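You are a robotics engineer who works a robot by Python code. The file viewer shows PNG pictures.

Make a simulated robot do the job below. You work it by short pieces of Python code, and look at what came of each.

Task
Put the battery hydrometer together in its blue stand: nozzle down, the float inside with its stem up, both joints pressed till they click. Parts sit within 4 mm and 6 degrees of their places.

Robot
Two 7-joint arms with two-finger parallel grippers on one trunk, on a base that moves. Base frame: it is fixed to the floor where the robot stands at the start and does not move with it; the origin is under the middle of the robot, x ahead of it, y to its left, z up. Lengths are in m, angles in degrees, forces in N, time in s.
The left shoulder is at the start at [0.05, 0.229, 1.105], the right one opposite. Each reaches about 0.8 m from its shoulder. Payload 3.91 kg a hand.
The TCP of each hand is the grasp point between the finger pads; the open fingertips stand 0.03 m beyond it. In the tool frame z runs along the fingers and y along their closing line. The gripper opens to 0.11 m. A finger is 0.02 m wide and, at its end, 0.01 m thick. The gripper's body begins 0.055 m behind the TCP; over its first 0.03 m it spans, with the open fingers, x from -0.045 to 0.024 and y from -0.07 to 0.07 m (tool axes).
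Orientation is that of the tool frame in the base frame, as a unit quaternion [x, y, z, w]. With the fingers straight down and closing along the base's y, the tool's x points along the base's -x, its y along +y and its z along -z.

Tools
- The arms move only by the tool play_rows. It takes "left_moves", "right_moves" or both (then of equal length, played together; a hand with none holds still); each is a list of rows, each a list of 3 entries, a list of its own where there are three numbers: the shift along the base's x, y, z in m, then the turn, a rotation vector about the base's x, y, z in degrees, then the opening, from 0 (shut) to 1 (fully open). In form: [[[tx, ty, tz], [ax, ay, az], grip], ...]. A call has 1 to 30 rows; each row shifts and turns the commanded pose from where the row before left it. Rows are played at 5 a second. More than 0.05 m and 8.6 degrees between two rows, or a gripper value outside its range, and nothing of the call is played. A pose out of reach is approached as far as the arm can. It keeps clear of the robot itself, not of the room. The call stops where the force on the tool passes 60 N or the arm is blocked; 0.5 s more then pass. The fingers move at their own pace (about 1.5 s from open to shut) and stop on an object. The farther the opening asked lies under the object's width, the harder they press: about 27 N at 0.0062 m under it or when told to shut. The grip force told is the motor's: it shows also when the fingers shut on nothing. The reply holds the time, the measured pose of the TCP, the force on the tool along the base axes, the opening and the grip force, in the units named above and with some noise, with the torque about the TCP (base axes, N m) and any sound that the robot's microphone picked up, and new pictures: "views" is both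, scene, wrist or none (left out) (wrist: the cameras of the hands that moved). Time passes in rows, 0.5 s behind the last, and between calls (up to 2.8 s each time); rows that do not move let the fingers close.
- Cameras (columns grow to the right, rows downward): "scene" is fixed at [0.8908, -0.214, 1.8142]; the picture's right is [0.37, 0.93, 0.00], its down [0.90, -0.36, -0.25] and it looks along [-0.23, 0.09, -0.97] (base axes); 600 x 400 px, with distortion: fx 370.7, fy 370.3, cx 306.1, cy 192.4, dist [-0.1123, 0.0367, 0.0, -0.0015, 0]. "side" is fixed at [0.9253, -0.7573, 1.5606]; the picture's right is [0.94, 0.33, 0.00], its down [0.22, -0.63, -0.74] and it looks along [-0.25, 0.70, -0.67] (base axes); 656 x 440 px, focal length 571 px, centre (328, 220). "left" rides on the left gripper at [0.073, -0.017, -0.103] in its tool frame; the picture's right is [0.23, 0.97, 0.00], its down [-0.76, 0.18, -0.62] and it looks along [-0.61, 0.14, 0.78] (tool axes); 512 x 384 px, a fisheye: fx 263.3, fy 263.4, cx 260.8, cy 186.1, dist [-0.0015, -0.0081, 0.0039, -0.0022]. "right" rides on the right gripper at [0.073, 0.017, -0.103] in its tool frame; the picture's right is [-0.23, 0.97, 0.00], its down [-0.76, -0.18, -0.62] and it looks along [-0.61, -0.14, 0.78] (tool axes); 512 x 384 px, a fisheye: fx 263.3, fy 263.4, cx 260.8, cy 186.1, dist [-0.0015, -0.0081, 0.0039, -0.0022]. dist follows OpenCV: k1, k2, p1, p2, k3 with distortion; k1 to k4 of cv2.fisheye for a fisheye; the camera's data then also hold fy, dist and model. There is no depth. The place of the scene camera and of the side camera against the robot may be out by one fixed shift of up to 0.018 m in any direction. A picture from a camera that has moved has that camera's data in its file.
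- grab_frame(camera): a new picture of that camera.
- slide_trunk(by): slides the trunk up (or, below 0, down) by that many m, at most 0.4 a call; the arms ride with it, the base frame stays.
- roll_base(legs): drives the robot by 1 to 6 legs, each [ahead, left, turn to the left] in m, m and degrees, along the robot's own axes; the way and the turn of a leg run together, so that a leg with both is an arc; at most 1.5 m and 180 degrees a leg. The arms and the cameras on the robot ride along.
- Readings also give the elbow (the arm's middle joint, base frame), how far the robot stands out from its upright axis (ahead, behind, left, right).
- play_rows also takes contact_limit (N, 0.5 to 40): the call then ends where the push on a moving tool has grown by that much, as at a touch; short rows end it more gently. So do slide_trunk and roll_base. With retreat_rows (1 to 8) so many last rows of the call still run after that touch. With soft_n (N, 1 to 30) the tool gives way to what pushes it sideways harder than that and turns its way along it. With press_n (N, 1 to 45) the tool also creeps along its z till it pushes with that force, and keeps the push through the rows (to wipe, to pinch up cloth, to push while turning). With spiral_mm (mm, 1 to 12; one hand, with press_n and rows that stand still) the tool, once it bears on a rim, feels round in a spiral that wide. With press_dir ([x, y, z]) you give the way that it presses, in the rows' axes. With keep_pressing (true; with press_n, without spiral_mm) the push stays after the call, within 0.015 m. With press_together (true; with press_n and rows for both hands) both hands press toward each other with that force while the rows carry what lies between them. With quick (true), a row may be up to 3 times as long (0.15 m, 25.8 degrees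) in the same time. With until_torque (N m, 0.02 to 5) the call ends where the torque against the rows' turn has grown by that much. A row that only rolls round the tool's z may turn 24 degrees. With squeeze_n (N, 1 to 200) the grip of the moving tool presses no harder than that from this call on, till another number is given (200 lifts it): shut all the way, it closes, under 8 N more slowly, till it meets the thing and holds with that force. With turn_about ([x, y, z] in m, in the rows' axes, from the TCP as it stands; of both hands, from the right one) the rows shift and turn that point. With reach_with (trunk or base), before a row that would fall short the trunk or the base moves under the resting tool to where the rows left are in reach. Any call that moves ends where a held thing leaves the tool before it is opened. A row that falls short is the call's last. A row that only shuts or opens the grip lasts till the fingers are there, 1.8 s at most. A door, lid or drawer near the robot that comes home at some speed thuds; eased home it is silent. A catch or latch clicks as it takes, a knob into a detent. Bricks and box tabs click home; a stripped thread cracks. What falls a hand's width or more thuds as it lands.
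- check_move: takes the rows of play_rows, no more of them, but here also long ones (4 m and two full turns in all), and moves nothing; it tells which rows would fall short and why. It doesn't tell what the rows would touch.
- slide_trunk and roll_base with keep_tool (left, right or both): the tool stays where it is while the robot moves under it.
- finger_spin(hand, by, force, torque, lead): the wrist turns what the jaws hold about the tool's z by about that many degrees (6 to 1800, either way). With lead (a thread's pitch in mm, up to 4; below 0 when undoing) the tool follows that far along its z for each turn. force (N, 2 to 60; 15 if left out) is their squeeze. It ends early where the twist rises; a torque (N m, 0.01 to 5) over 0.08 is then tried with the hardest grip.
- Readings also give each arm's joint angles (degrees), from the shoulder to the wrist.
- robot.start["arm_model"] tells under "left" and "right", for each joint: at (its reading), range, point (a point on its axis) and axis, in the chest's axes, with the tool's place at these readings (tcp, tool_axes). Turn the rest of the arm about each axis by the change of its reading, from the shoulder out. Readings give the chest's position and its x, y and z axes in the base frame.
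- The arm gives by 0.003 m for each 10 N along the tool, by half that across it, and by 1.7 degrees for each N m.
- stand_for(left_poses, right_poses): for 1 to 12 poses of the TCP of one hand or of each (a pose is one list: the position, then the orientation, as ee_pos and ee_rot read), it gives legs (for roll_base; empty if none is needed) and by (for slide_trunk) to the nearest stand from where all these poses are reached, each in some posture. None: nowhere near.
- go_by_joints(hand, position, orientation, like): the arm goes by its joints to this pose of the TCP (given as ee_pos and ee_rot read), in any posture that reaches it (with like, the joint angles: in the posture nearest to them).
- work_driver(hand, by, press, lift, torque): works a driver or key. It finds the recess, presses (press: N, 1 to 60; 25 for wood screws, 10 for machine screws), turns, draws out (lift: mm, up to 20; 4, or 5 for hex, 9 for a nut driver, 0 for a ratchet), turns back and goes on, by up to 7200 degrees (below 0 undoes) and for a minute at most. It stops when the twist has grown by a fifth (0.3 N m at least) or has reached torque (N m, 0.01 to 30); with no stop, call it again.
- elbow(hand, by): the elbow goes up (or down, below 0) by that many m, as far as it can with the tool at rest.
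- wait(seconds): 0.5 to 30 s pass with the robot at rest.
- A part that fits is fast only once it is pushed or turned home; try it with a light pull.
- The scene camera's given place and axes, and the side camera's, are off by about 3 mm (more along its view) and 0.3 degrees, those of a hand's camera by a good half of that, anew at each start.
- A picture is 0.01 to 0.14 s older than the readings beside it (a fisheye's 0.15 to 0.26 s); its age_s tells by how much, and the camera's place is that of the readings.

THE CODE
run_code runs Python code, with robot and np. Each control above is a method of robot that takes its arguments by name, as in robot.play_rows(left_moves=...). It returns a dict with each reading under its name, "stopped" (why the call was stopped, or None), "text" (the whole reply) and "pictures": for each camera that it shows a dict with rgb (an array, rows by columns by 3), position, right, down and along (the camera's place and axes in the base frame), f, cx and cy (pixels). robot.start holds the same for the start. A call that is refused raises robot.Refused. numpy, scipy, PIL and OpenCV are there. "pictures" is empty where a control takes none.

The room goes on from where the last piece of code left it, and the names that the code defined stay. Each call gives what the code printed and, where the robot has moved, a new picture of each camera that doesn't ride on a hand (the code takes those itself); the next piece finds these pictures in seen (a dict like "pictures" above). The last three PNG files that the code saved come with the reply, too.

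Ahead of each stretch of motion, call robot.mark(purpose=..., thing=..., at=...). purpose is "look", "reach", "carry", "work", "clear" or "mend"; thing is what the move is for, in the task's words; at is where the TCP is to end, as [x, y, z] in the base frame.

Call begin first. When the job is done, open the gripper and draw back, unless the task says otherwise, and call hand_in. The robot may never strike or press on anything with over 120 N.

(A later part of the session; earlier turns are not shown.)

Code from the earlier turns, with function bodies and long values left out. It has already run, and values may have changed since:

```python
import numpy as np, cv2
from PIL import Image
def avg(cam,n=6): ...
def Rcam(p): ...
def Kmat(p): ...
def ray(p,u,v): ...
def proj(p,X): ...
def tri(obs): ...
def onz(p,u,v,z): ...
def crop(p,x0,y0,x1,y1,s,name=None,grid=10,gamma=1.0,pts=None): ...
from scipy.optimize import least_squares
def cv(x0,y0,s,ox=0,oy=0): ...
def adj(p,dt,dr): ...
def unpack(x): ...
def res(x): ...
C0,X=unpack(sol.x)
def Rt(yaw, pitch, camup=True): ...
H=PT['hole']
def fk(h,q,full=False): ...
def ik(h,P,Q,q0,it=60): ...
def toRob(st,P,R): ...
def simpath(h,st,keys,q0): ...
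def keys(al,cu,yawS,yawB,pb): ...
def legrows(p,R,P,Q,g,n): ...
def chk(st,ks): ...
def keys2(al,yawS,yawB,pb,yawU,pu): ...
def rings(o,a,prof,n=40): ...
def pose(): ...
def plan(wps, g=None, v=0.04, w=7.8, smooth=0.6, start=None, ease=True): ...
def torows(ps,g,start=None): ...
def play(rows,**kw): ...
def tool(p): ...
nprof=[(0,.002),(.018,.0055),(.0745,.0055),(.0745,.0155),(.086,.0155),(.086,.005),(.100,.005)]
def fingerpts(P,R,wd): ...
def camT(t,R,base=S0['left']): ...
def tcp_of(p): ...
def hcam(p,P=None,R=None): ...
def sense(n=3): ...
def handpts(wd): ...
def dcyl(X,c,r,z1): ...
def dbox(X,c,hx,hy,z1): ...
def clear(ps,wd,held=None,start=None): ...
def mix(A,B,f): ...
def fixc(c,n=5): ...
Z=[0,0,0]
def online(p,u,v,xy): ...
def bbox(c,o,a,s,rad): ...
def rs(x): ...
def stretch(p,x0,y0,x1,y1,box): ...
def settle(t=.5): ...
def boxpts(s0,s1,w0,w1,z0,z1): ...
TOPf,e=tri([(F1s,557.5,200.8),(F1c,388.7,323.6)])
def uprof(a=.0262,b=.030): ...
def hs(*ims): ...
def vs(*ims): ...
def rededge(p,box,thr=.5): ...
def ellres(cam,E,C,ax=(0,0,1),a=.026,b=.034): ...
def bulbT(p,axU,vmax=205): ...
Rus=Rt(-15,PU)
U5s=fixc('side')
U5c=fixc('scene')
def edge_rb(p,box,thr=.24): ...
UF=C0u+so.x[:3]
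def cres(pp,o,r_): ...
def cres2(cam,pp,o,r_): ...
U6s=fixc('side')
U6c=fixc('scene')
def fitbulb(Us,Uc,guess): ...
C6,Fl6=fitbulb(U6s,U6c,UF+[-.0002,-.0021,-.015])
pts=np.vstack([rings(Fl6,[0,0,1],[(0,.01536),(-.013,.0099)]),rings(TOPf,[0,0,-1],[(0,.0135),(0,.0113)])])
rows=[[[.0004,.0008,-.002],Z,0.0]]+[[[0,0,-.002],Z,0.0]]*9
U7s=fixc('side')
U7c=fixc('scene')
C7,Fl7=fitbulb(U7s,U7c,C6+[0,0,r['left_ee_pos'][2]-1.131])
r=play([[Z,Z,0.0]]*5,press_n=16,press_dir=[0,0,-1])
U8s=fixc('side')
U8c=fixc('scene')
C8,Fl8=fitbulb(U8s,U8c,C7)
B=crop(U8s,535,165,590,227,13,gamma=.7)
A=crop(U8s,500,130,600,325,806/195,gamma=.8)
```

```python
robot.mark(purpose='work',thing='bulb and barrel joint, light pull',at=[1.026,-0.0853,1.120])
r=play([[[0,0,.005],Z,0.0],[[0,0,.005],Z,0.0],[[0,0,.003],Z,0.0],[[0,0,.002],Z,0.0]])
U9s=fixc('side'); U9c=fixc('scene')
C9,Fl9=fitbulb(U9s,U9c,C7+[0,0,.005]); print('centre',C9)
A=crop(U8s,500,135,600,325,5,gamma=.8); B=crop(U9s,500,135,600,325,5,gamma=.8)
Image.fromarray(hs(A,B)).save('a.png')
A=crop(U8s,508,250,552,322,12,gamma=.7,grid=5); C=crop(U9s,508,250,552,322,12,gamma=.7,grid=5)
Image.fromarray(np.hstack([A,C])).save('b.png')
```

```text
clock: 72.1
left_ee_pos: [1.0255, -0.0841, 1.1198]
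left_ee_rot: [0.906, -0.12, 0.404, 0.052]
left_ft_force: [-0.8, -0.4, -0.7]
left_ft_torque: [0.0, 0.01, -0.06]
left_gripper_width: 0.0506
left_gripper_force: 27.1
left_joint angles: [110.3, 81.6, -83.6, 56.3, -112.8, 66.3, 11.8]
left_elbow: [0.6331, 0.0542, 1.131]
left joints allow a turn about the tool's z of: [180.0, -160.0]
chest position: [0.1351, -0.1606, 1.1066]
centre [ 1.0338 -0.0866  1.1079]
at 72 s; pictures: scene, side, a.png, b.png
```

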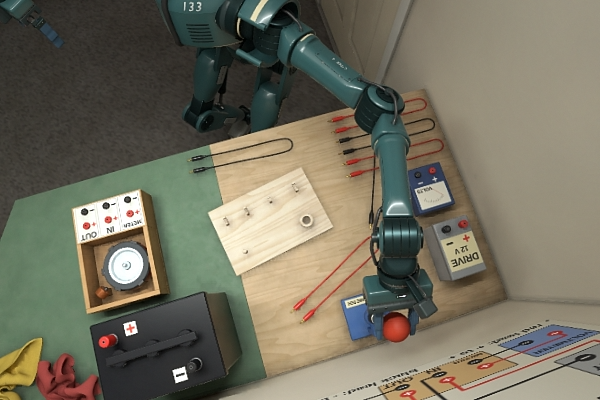

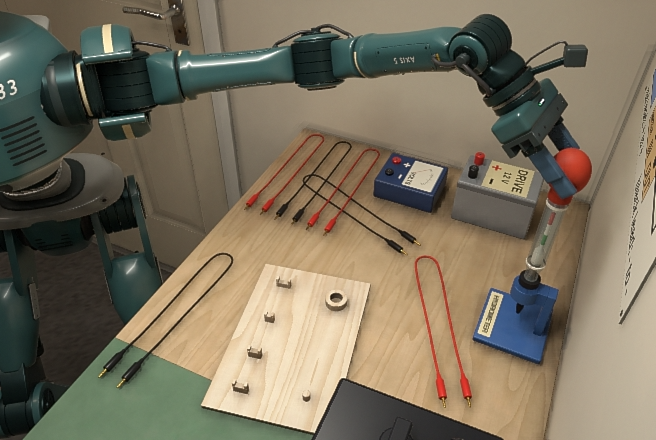

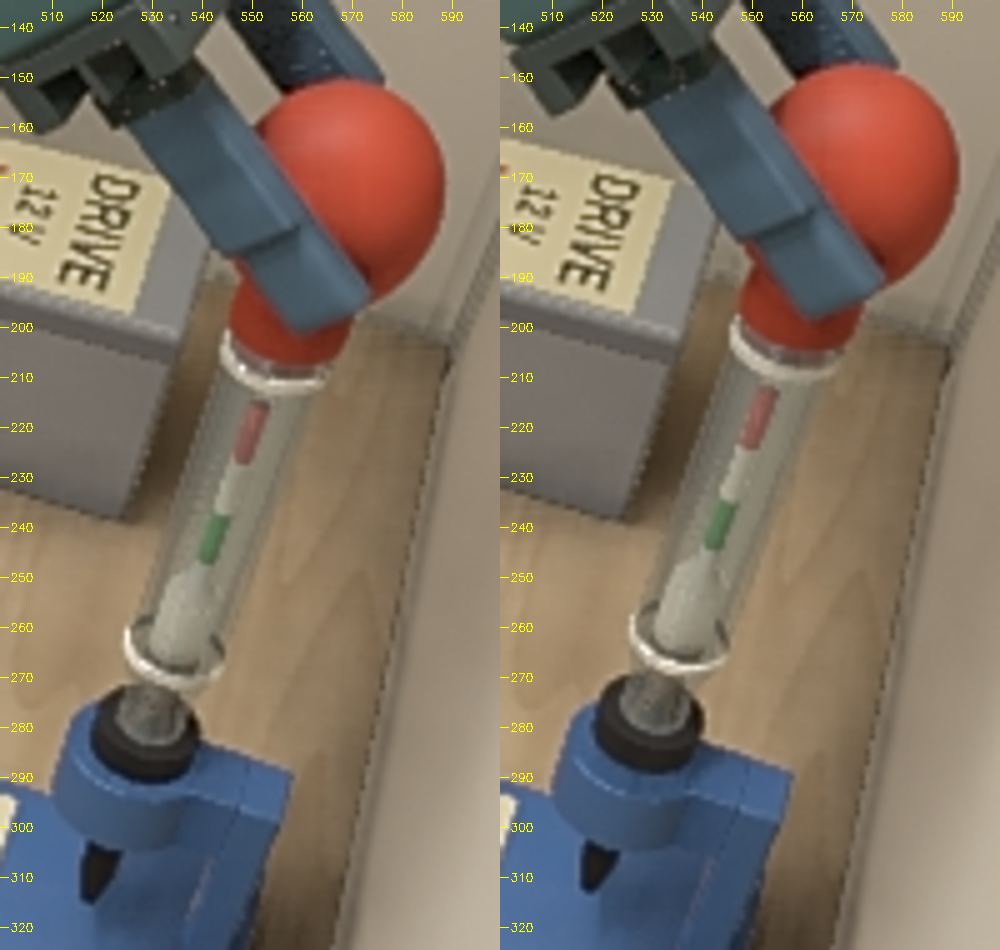

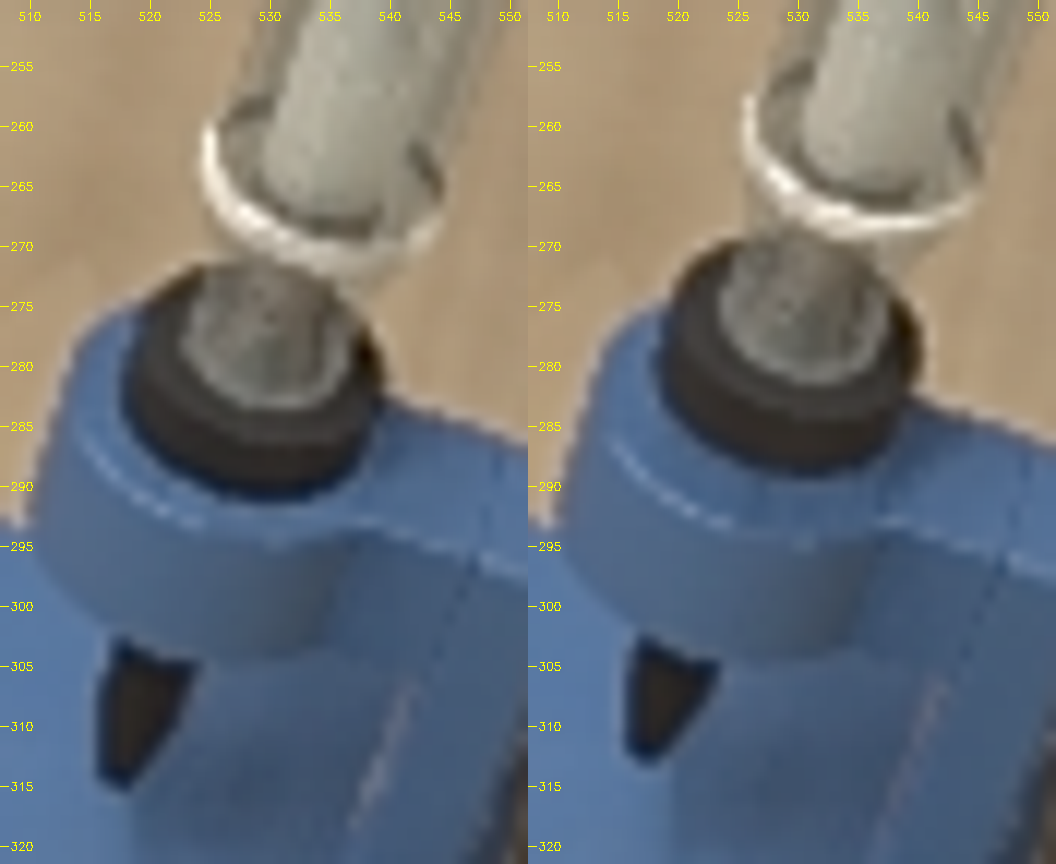

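```python
robot.mark(purpose='work',thing='hydrometer, back onto its stand',at=[1.0255,-0.085,1.114])
r=play([[[-.0003,0,-.0035],Z,0.0],[[-.0002,0,-.003],Z,0.0]])
Pc=np.array([1.0255,-0.085,1.114]); zus=Rus.as_matrix()[:,2]; st1=(Pc,Rus)
Pend=np.array([.86,-.045,1.17])
ps1=plan([(Pc-0.06*zus,Rus),(Pend,Rus)],start=st1,v=.035)
rows=[[Z,Z,0.8],[Z,Z,0.8]]+torows(ps1,0.8,st1)
ck=robot.check_move(left_moves=rows)['text']; print(ck); assert ck.startswith('every')
robot.mark(purpose='clear',thing='hydrometer',at=[float(x) for x in Pend])
r=play(rows[:2]); assert r['left_gripper_width']>.07
r=play(rows[2:])
Es=fixc('side',6); Ec=fixc('scene',6); El=sense()
es=edge_rb(Es,(540,142,600,212)); ec=edge_rb(Ec,(375,305,416,346))
E=[ray(Es,*q) for q in es[es[:,1]<186]]+[ray(Ec,*q) for q in ec]
so=least_squares(lambda x:ellres(None,E,C7+x,a=.0265,b=.0338)/.0003,np.zeros(3),x_scale=.001,loss='soft_l1'); Ce=C7+so.x
print('bulb centre',Ce,'hole',H,'tilt deg',np.degrees(np.hypot(*(Ce-H)[:2])/(Ce-H)[2]))
pts=rings(H-[0,0,.0745],[0,0,1],nprof[:5],20)
A=crop(Es,465,135,605,370,4.2,gamma=.8,pts=proj(Es,pts)); B=crop(El,130,0,400,235,4.2,grid=0)
Image.fromarray(hs(A,B)).save('a.png')
d=np.abs(Ec['rgb'].astype(int)-C0['scene']['rgb'].astype(int)).sum(2)
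Image.fromarray(np.clip(d*2,0,255).astype(np.uint8)).resize((1200,800)).save('b.png')
```

```text
clock: 72.8
left_ee_pos: [1.0253, -0.0852, 1.1144]
left_ee_rot: [0.905, -0.12, 0.405, 0.051]
left_ft_force: [-0.1, -0.5, -1.3]
left_ft_torque: [0.02, -0.04, 0.0]
left_gripper_width: 0.0506
left_gripper_force: 26.6
left_joint angles: [109.5, 82.3, -83.9, 57.3, -112.5, 65.6, 12.5]
left_elbow: [0.6333, 0.0603, 1.1297]
left joints allow a turn about the tool's z of: [180.0, -160.0]
chest position: [0.1351, -0.1606, 1.1067]
every row is in reach
clock: 74.0
left_ee_pos: [1.0252, -0.0851, 1.1144]
left_ee_rot: [0.905, -0.12, 0.405, 0.051]
left_ft_force: [0.4, -0.4, 0.3]
left_mean force: [-0.03, -0.04, 0.02]
left_ft_torque: [-0.02, -0.01, 0.01]
left_gripper_width: 0.0877
left_gripper_force: 0.1
left_joint angles: [109.5, 82.3, -83.9, 57.3, -112.5, 65.6, 12.5]
left_elbow: [0.6333, 0.0603, 1.1297]
left joints allow a turn about the tool's z of: [180.0, -160.0]
chest position: [0.135, -0.1606, 1.1067]
clock: 75.9
left_ee_pos: [0.861, -0.0448, 1.1681]
left_ee_rot: [0.905, -0.119, 0.406, 0.051]
left_ft_force: [0.3, 0.5, -0.1]
left_ft_torque: [-0.05, -0.02, 0.06]
left_gripper_width: 0.0877
left_gripper_force: 0.1
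left_joint angles: [119.8, 103.2, -75.5, 100.2, -115.6, 91.7, 25.0]
left_elbow: [0.573, 0.1472, 1.0874]
left joints allow a turn about the tool's z of: [200.0, -150.0]
chest position: [0.1353, -0.1613, 1.1077]
bulb centre [ 1.0328 -0.0859  1.1017] hole [ 1.0314 -0.0858  0.8847] tilt deg 0.36952924791356
at 76 s; pictures: scene, side, a.png, b.png
```

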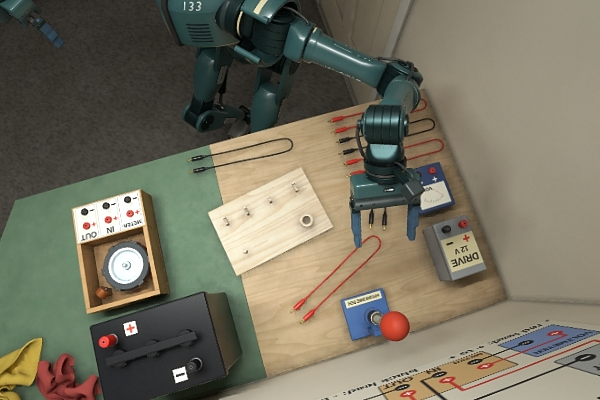

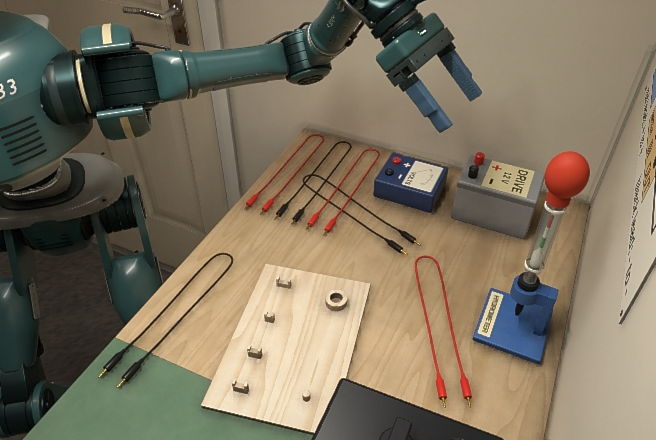

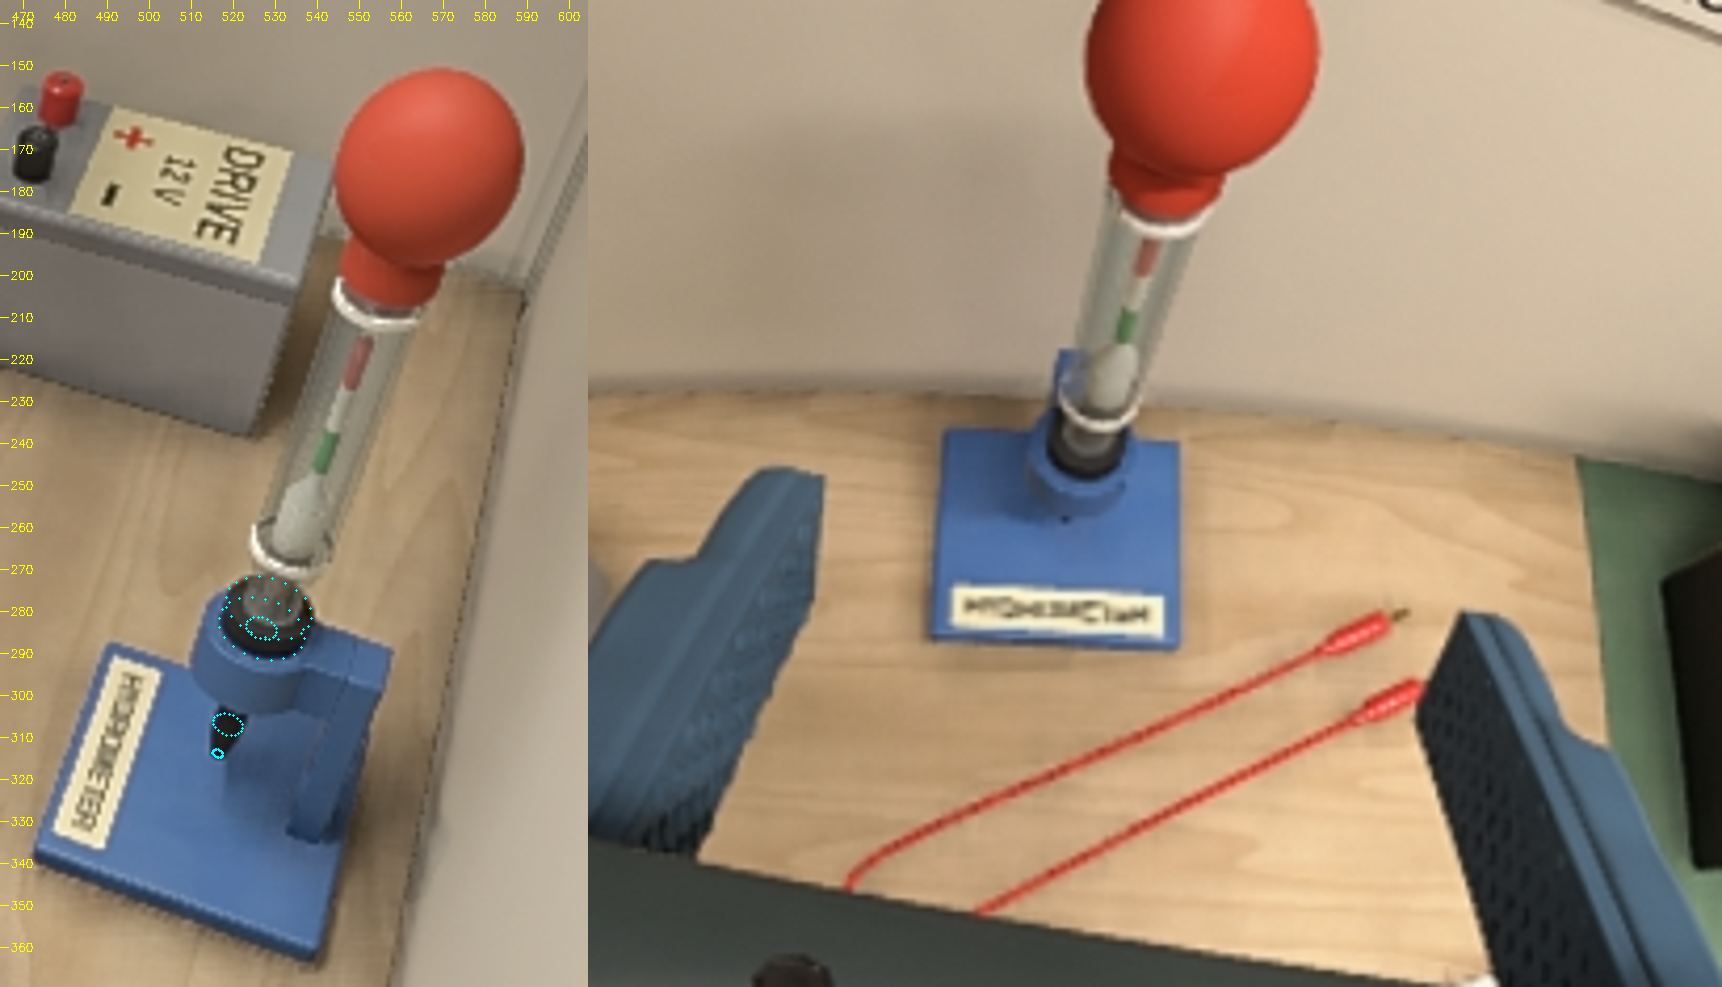

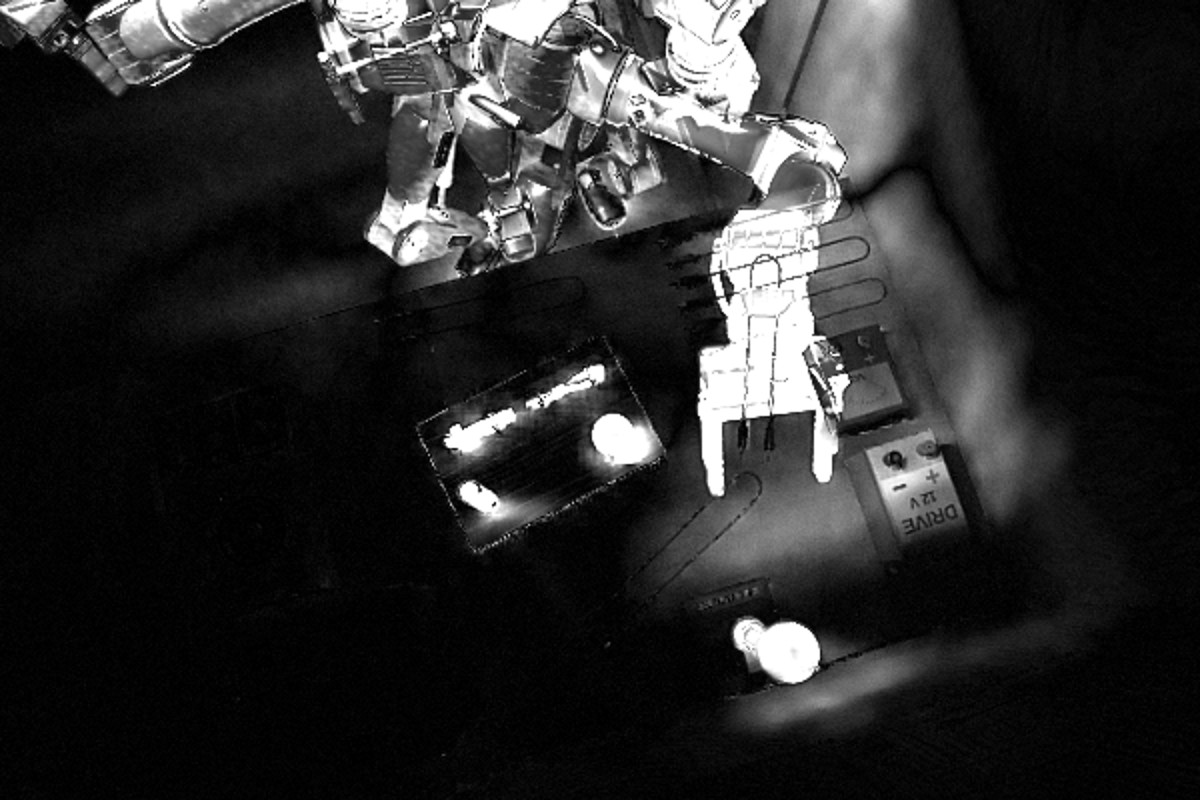

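Request:
hand_in()

```text
Handed in.
```

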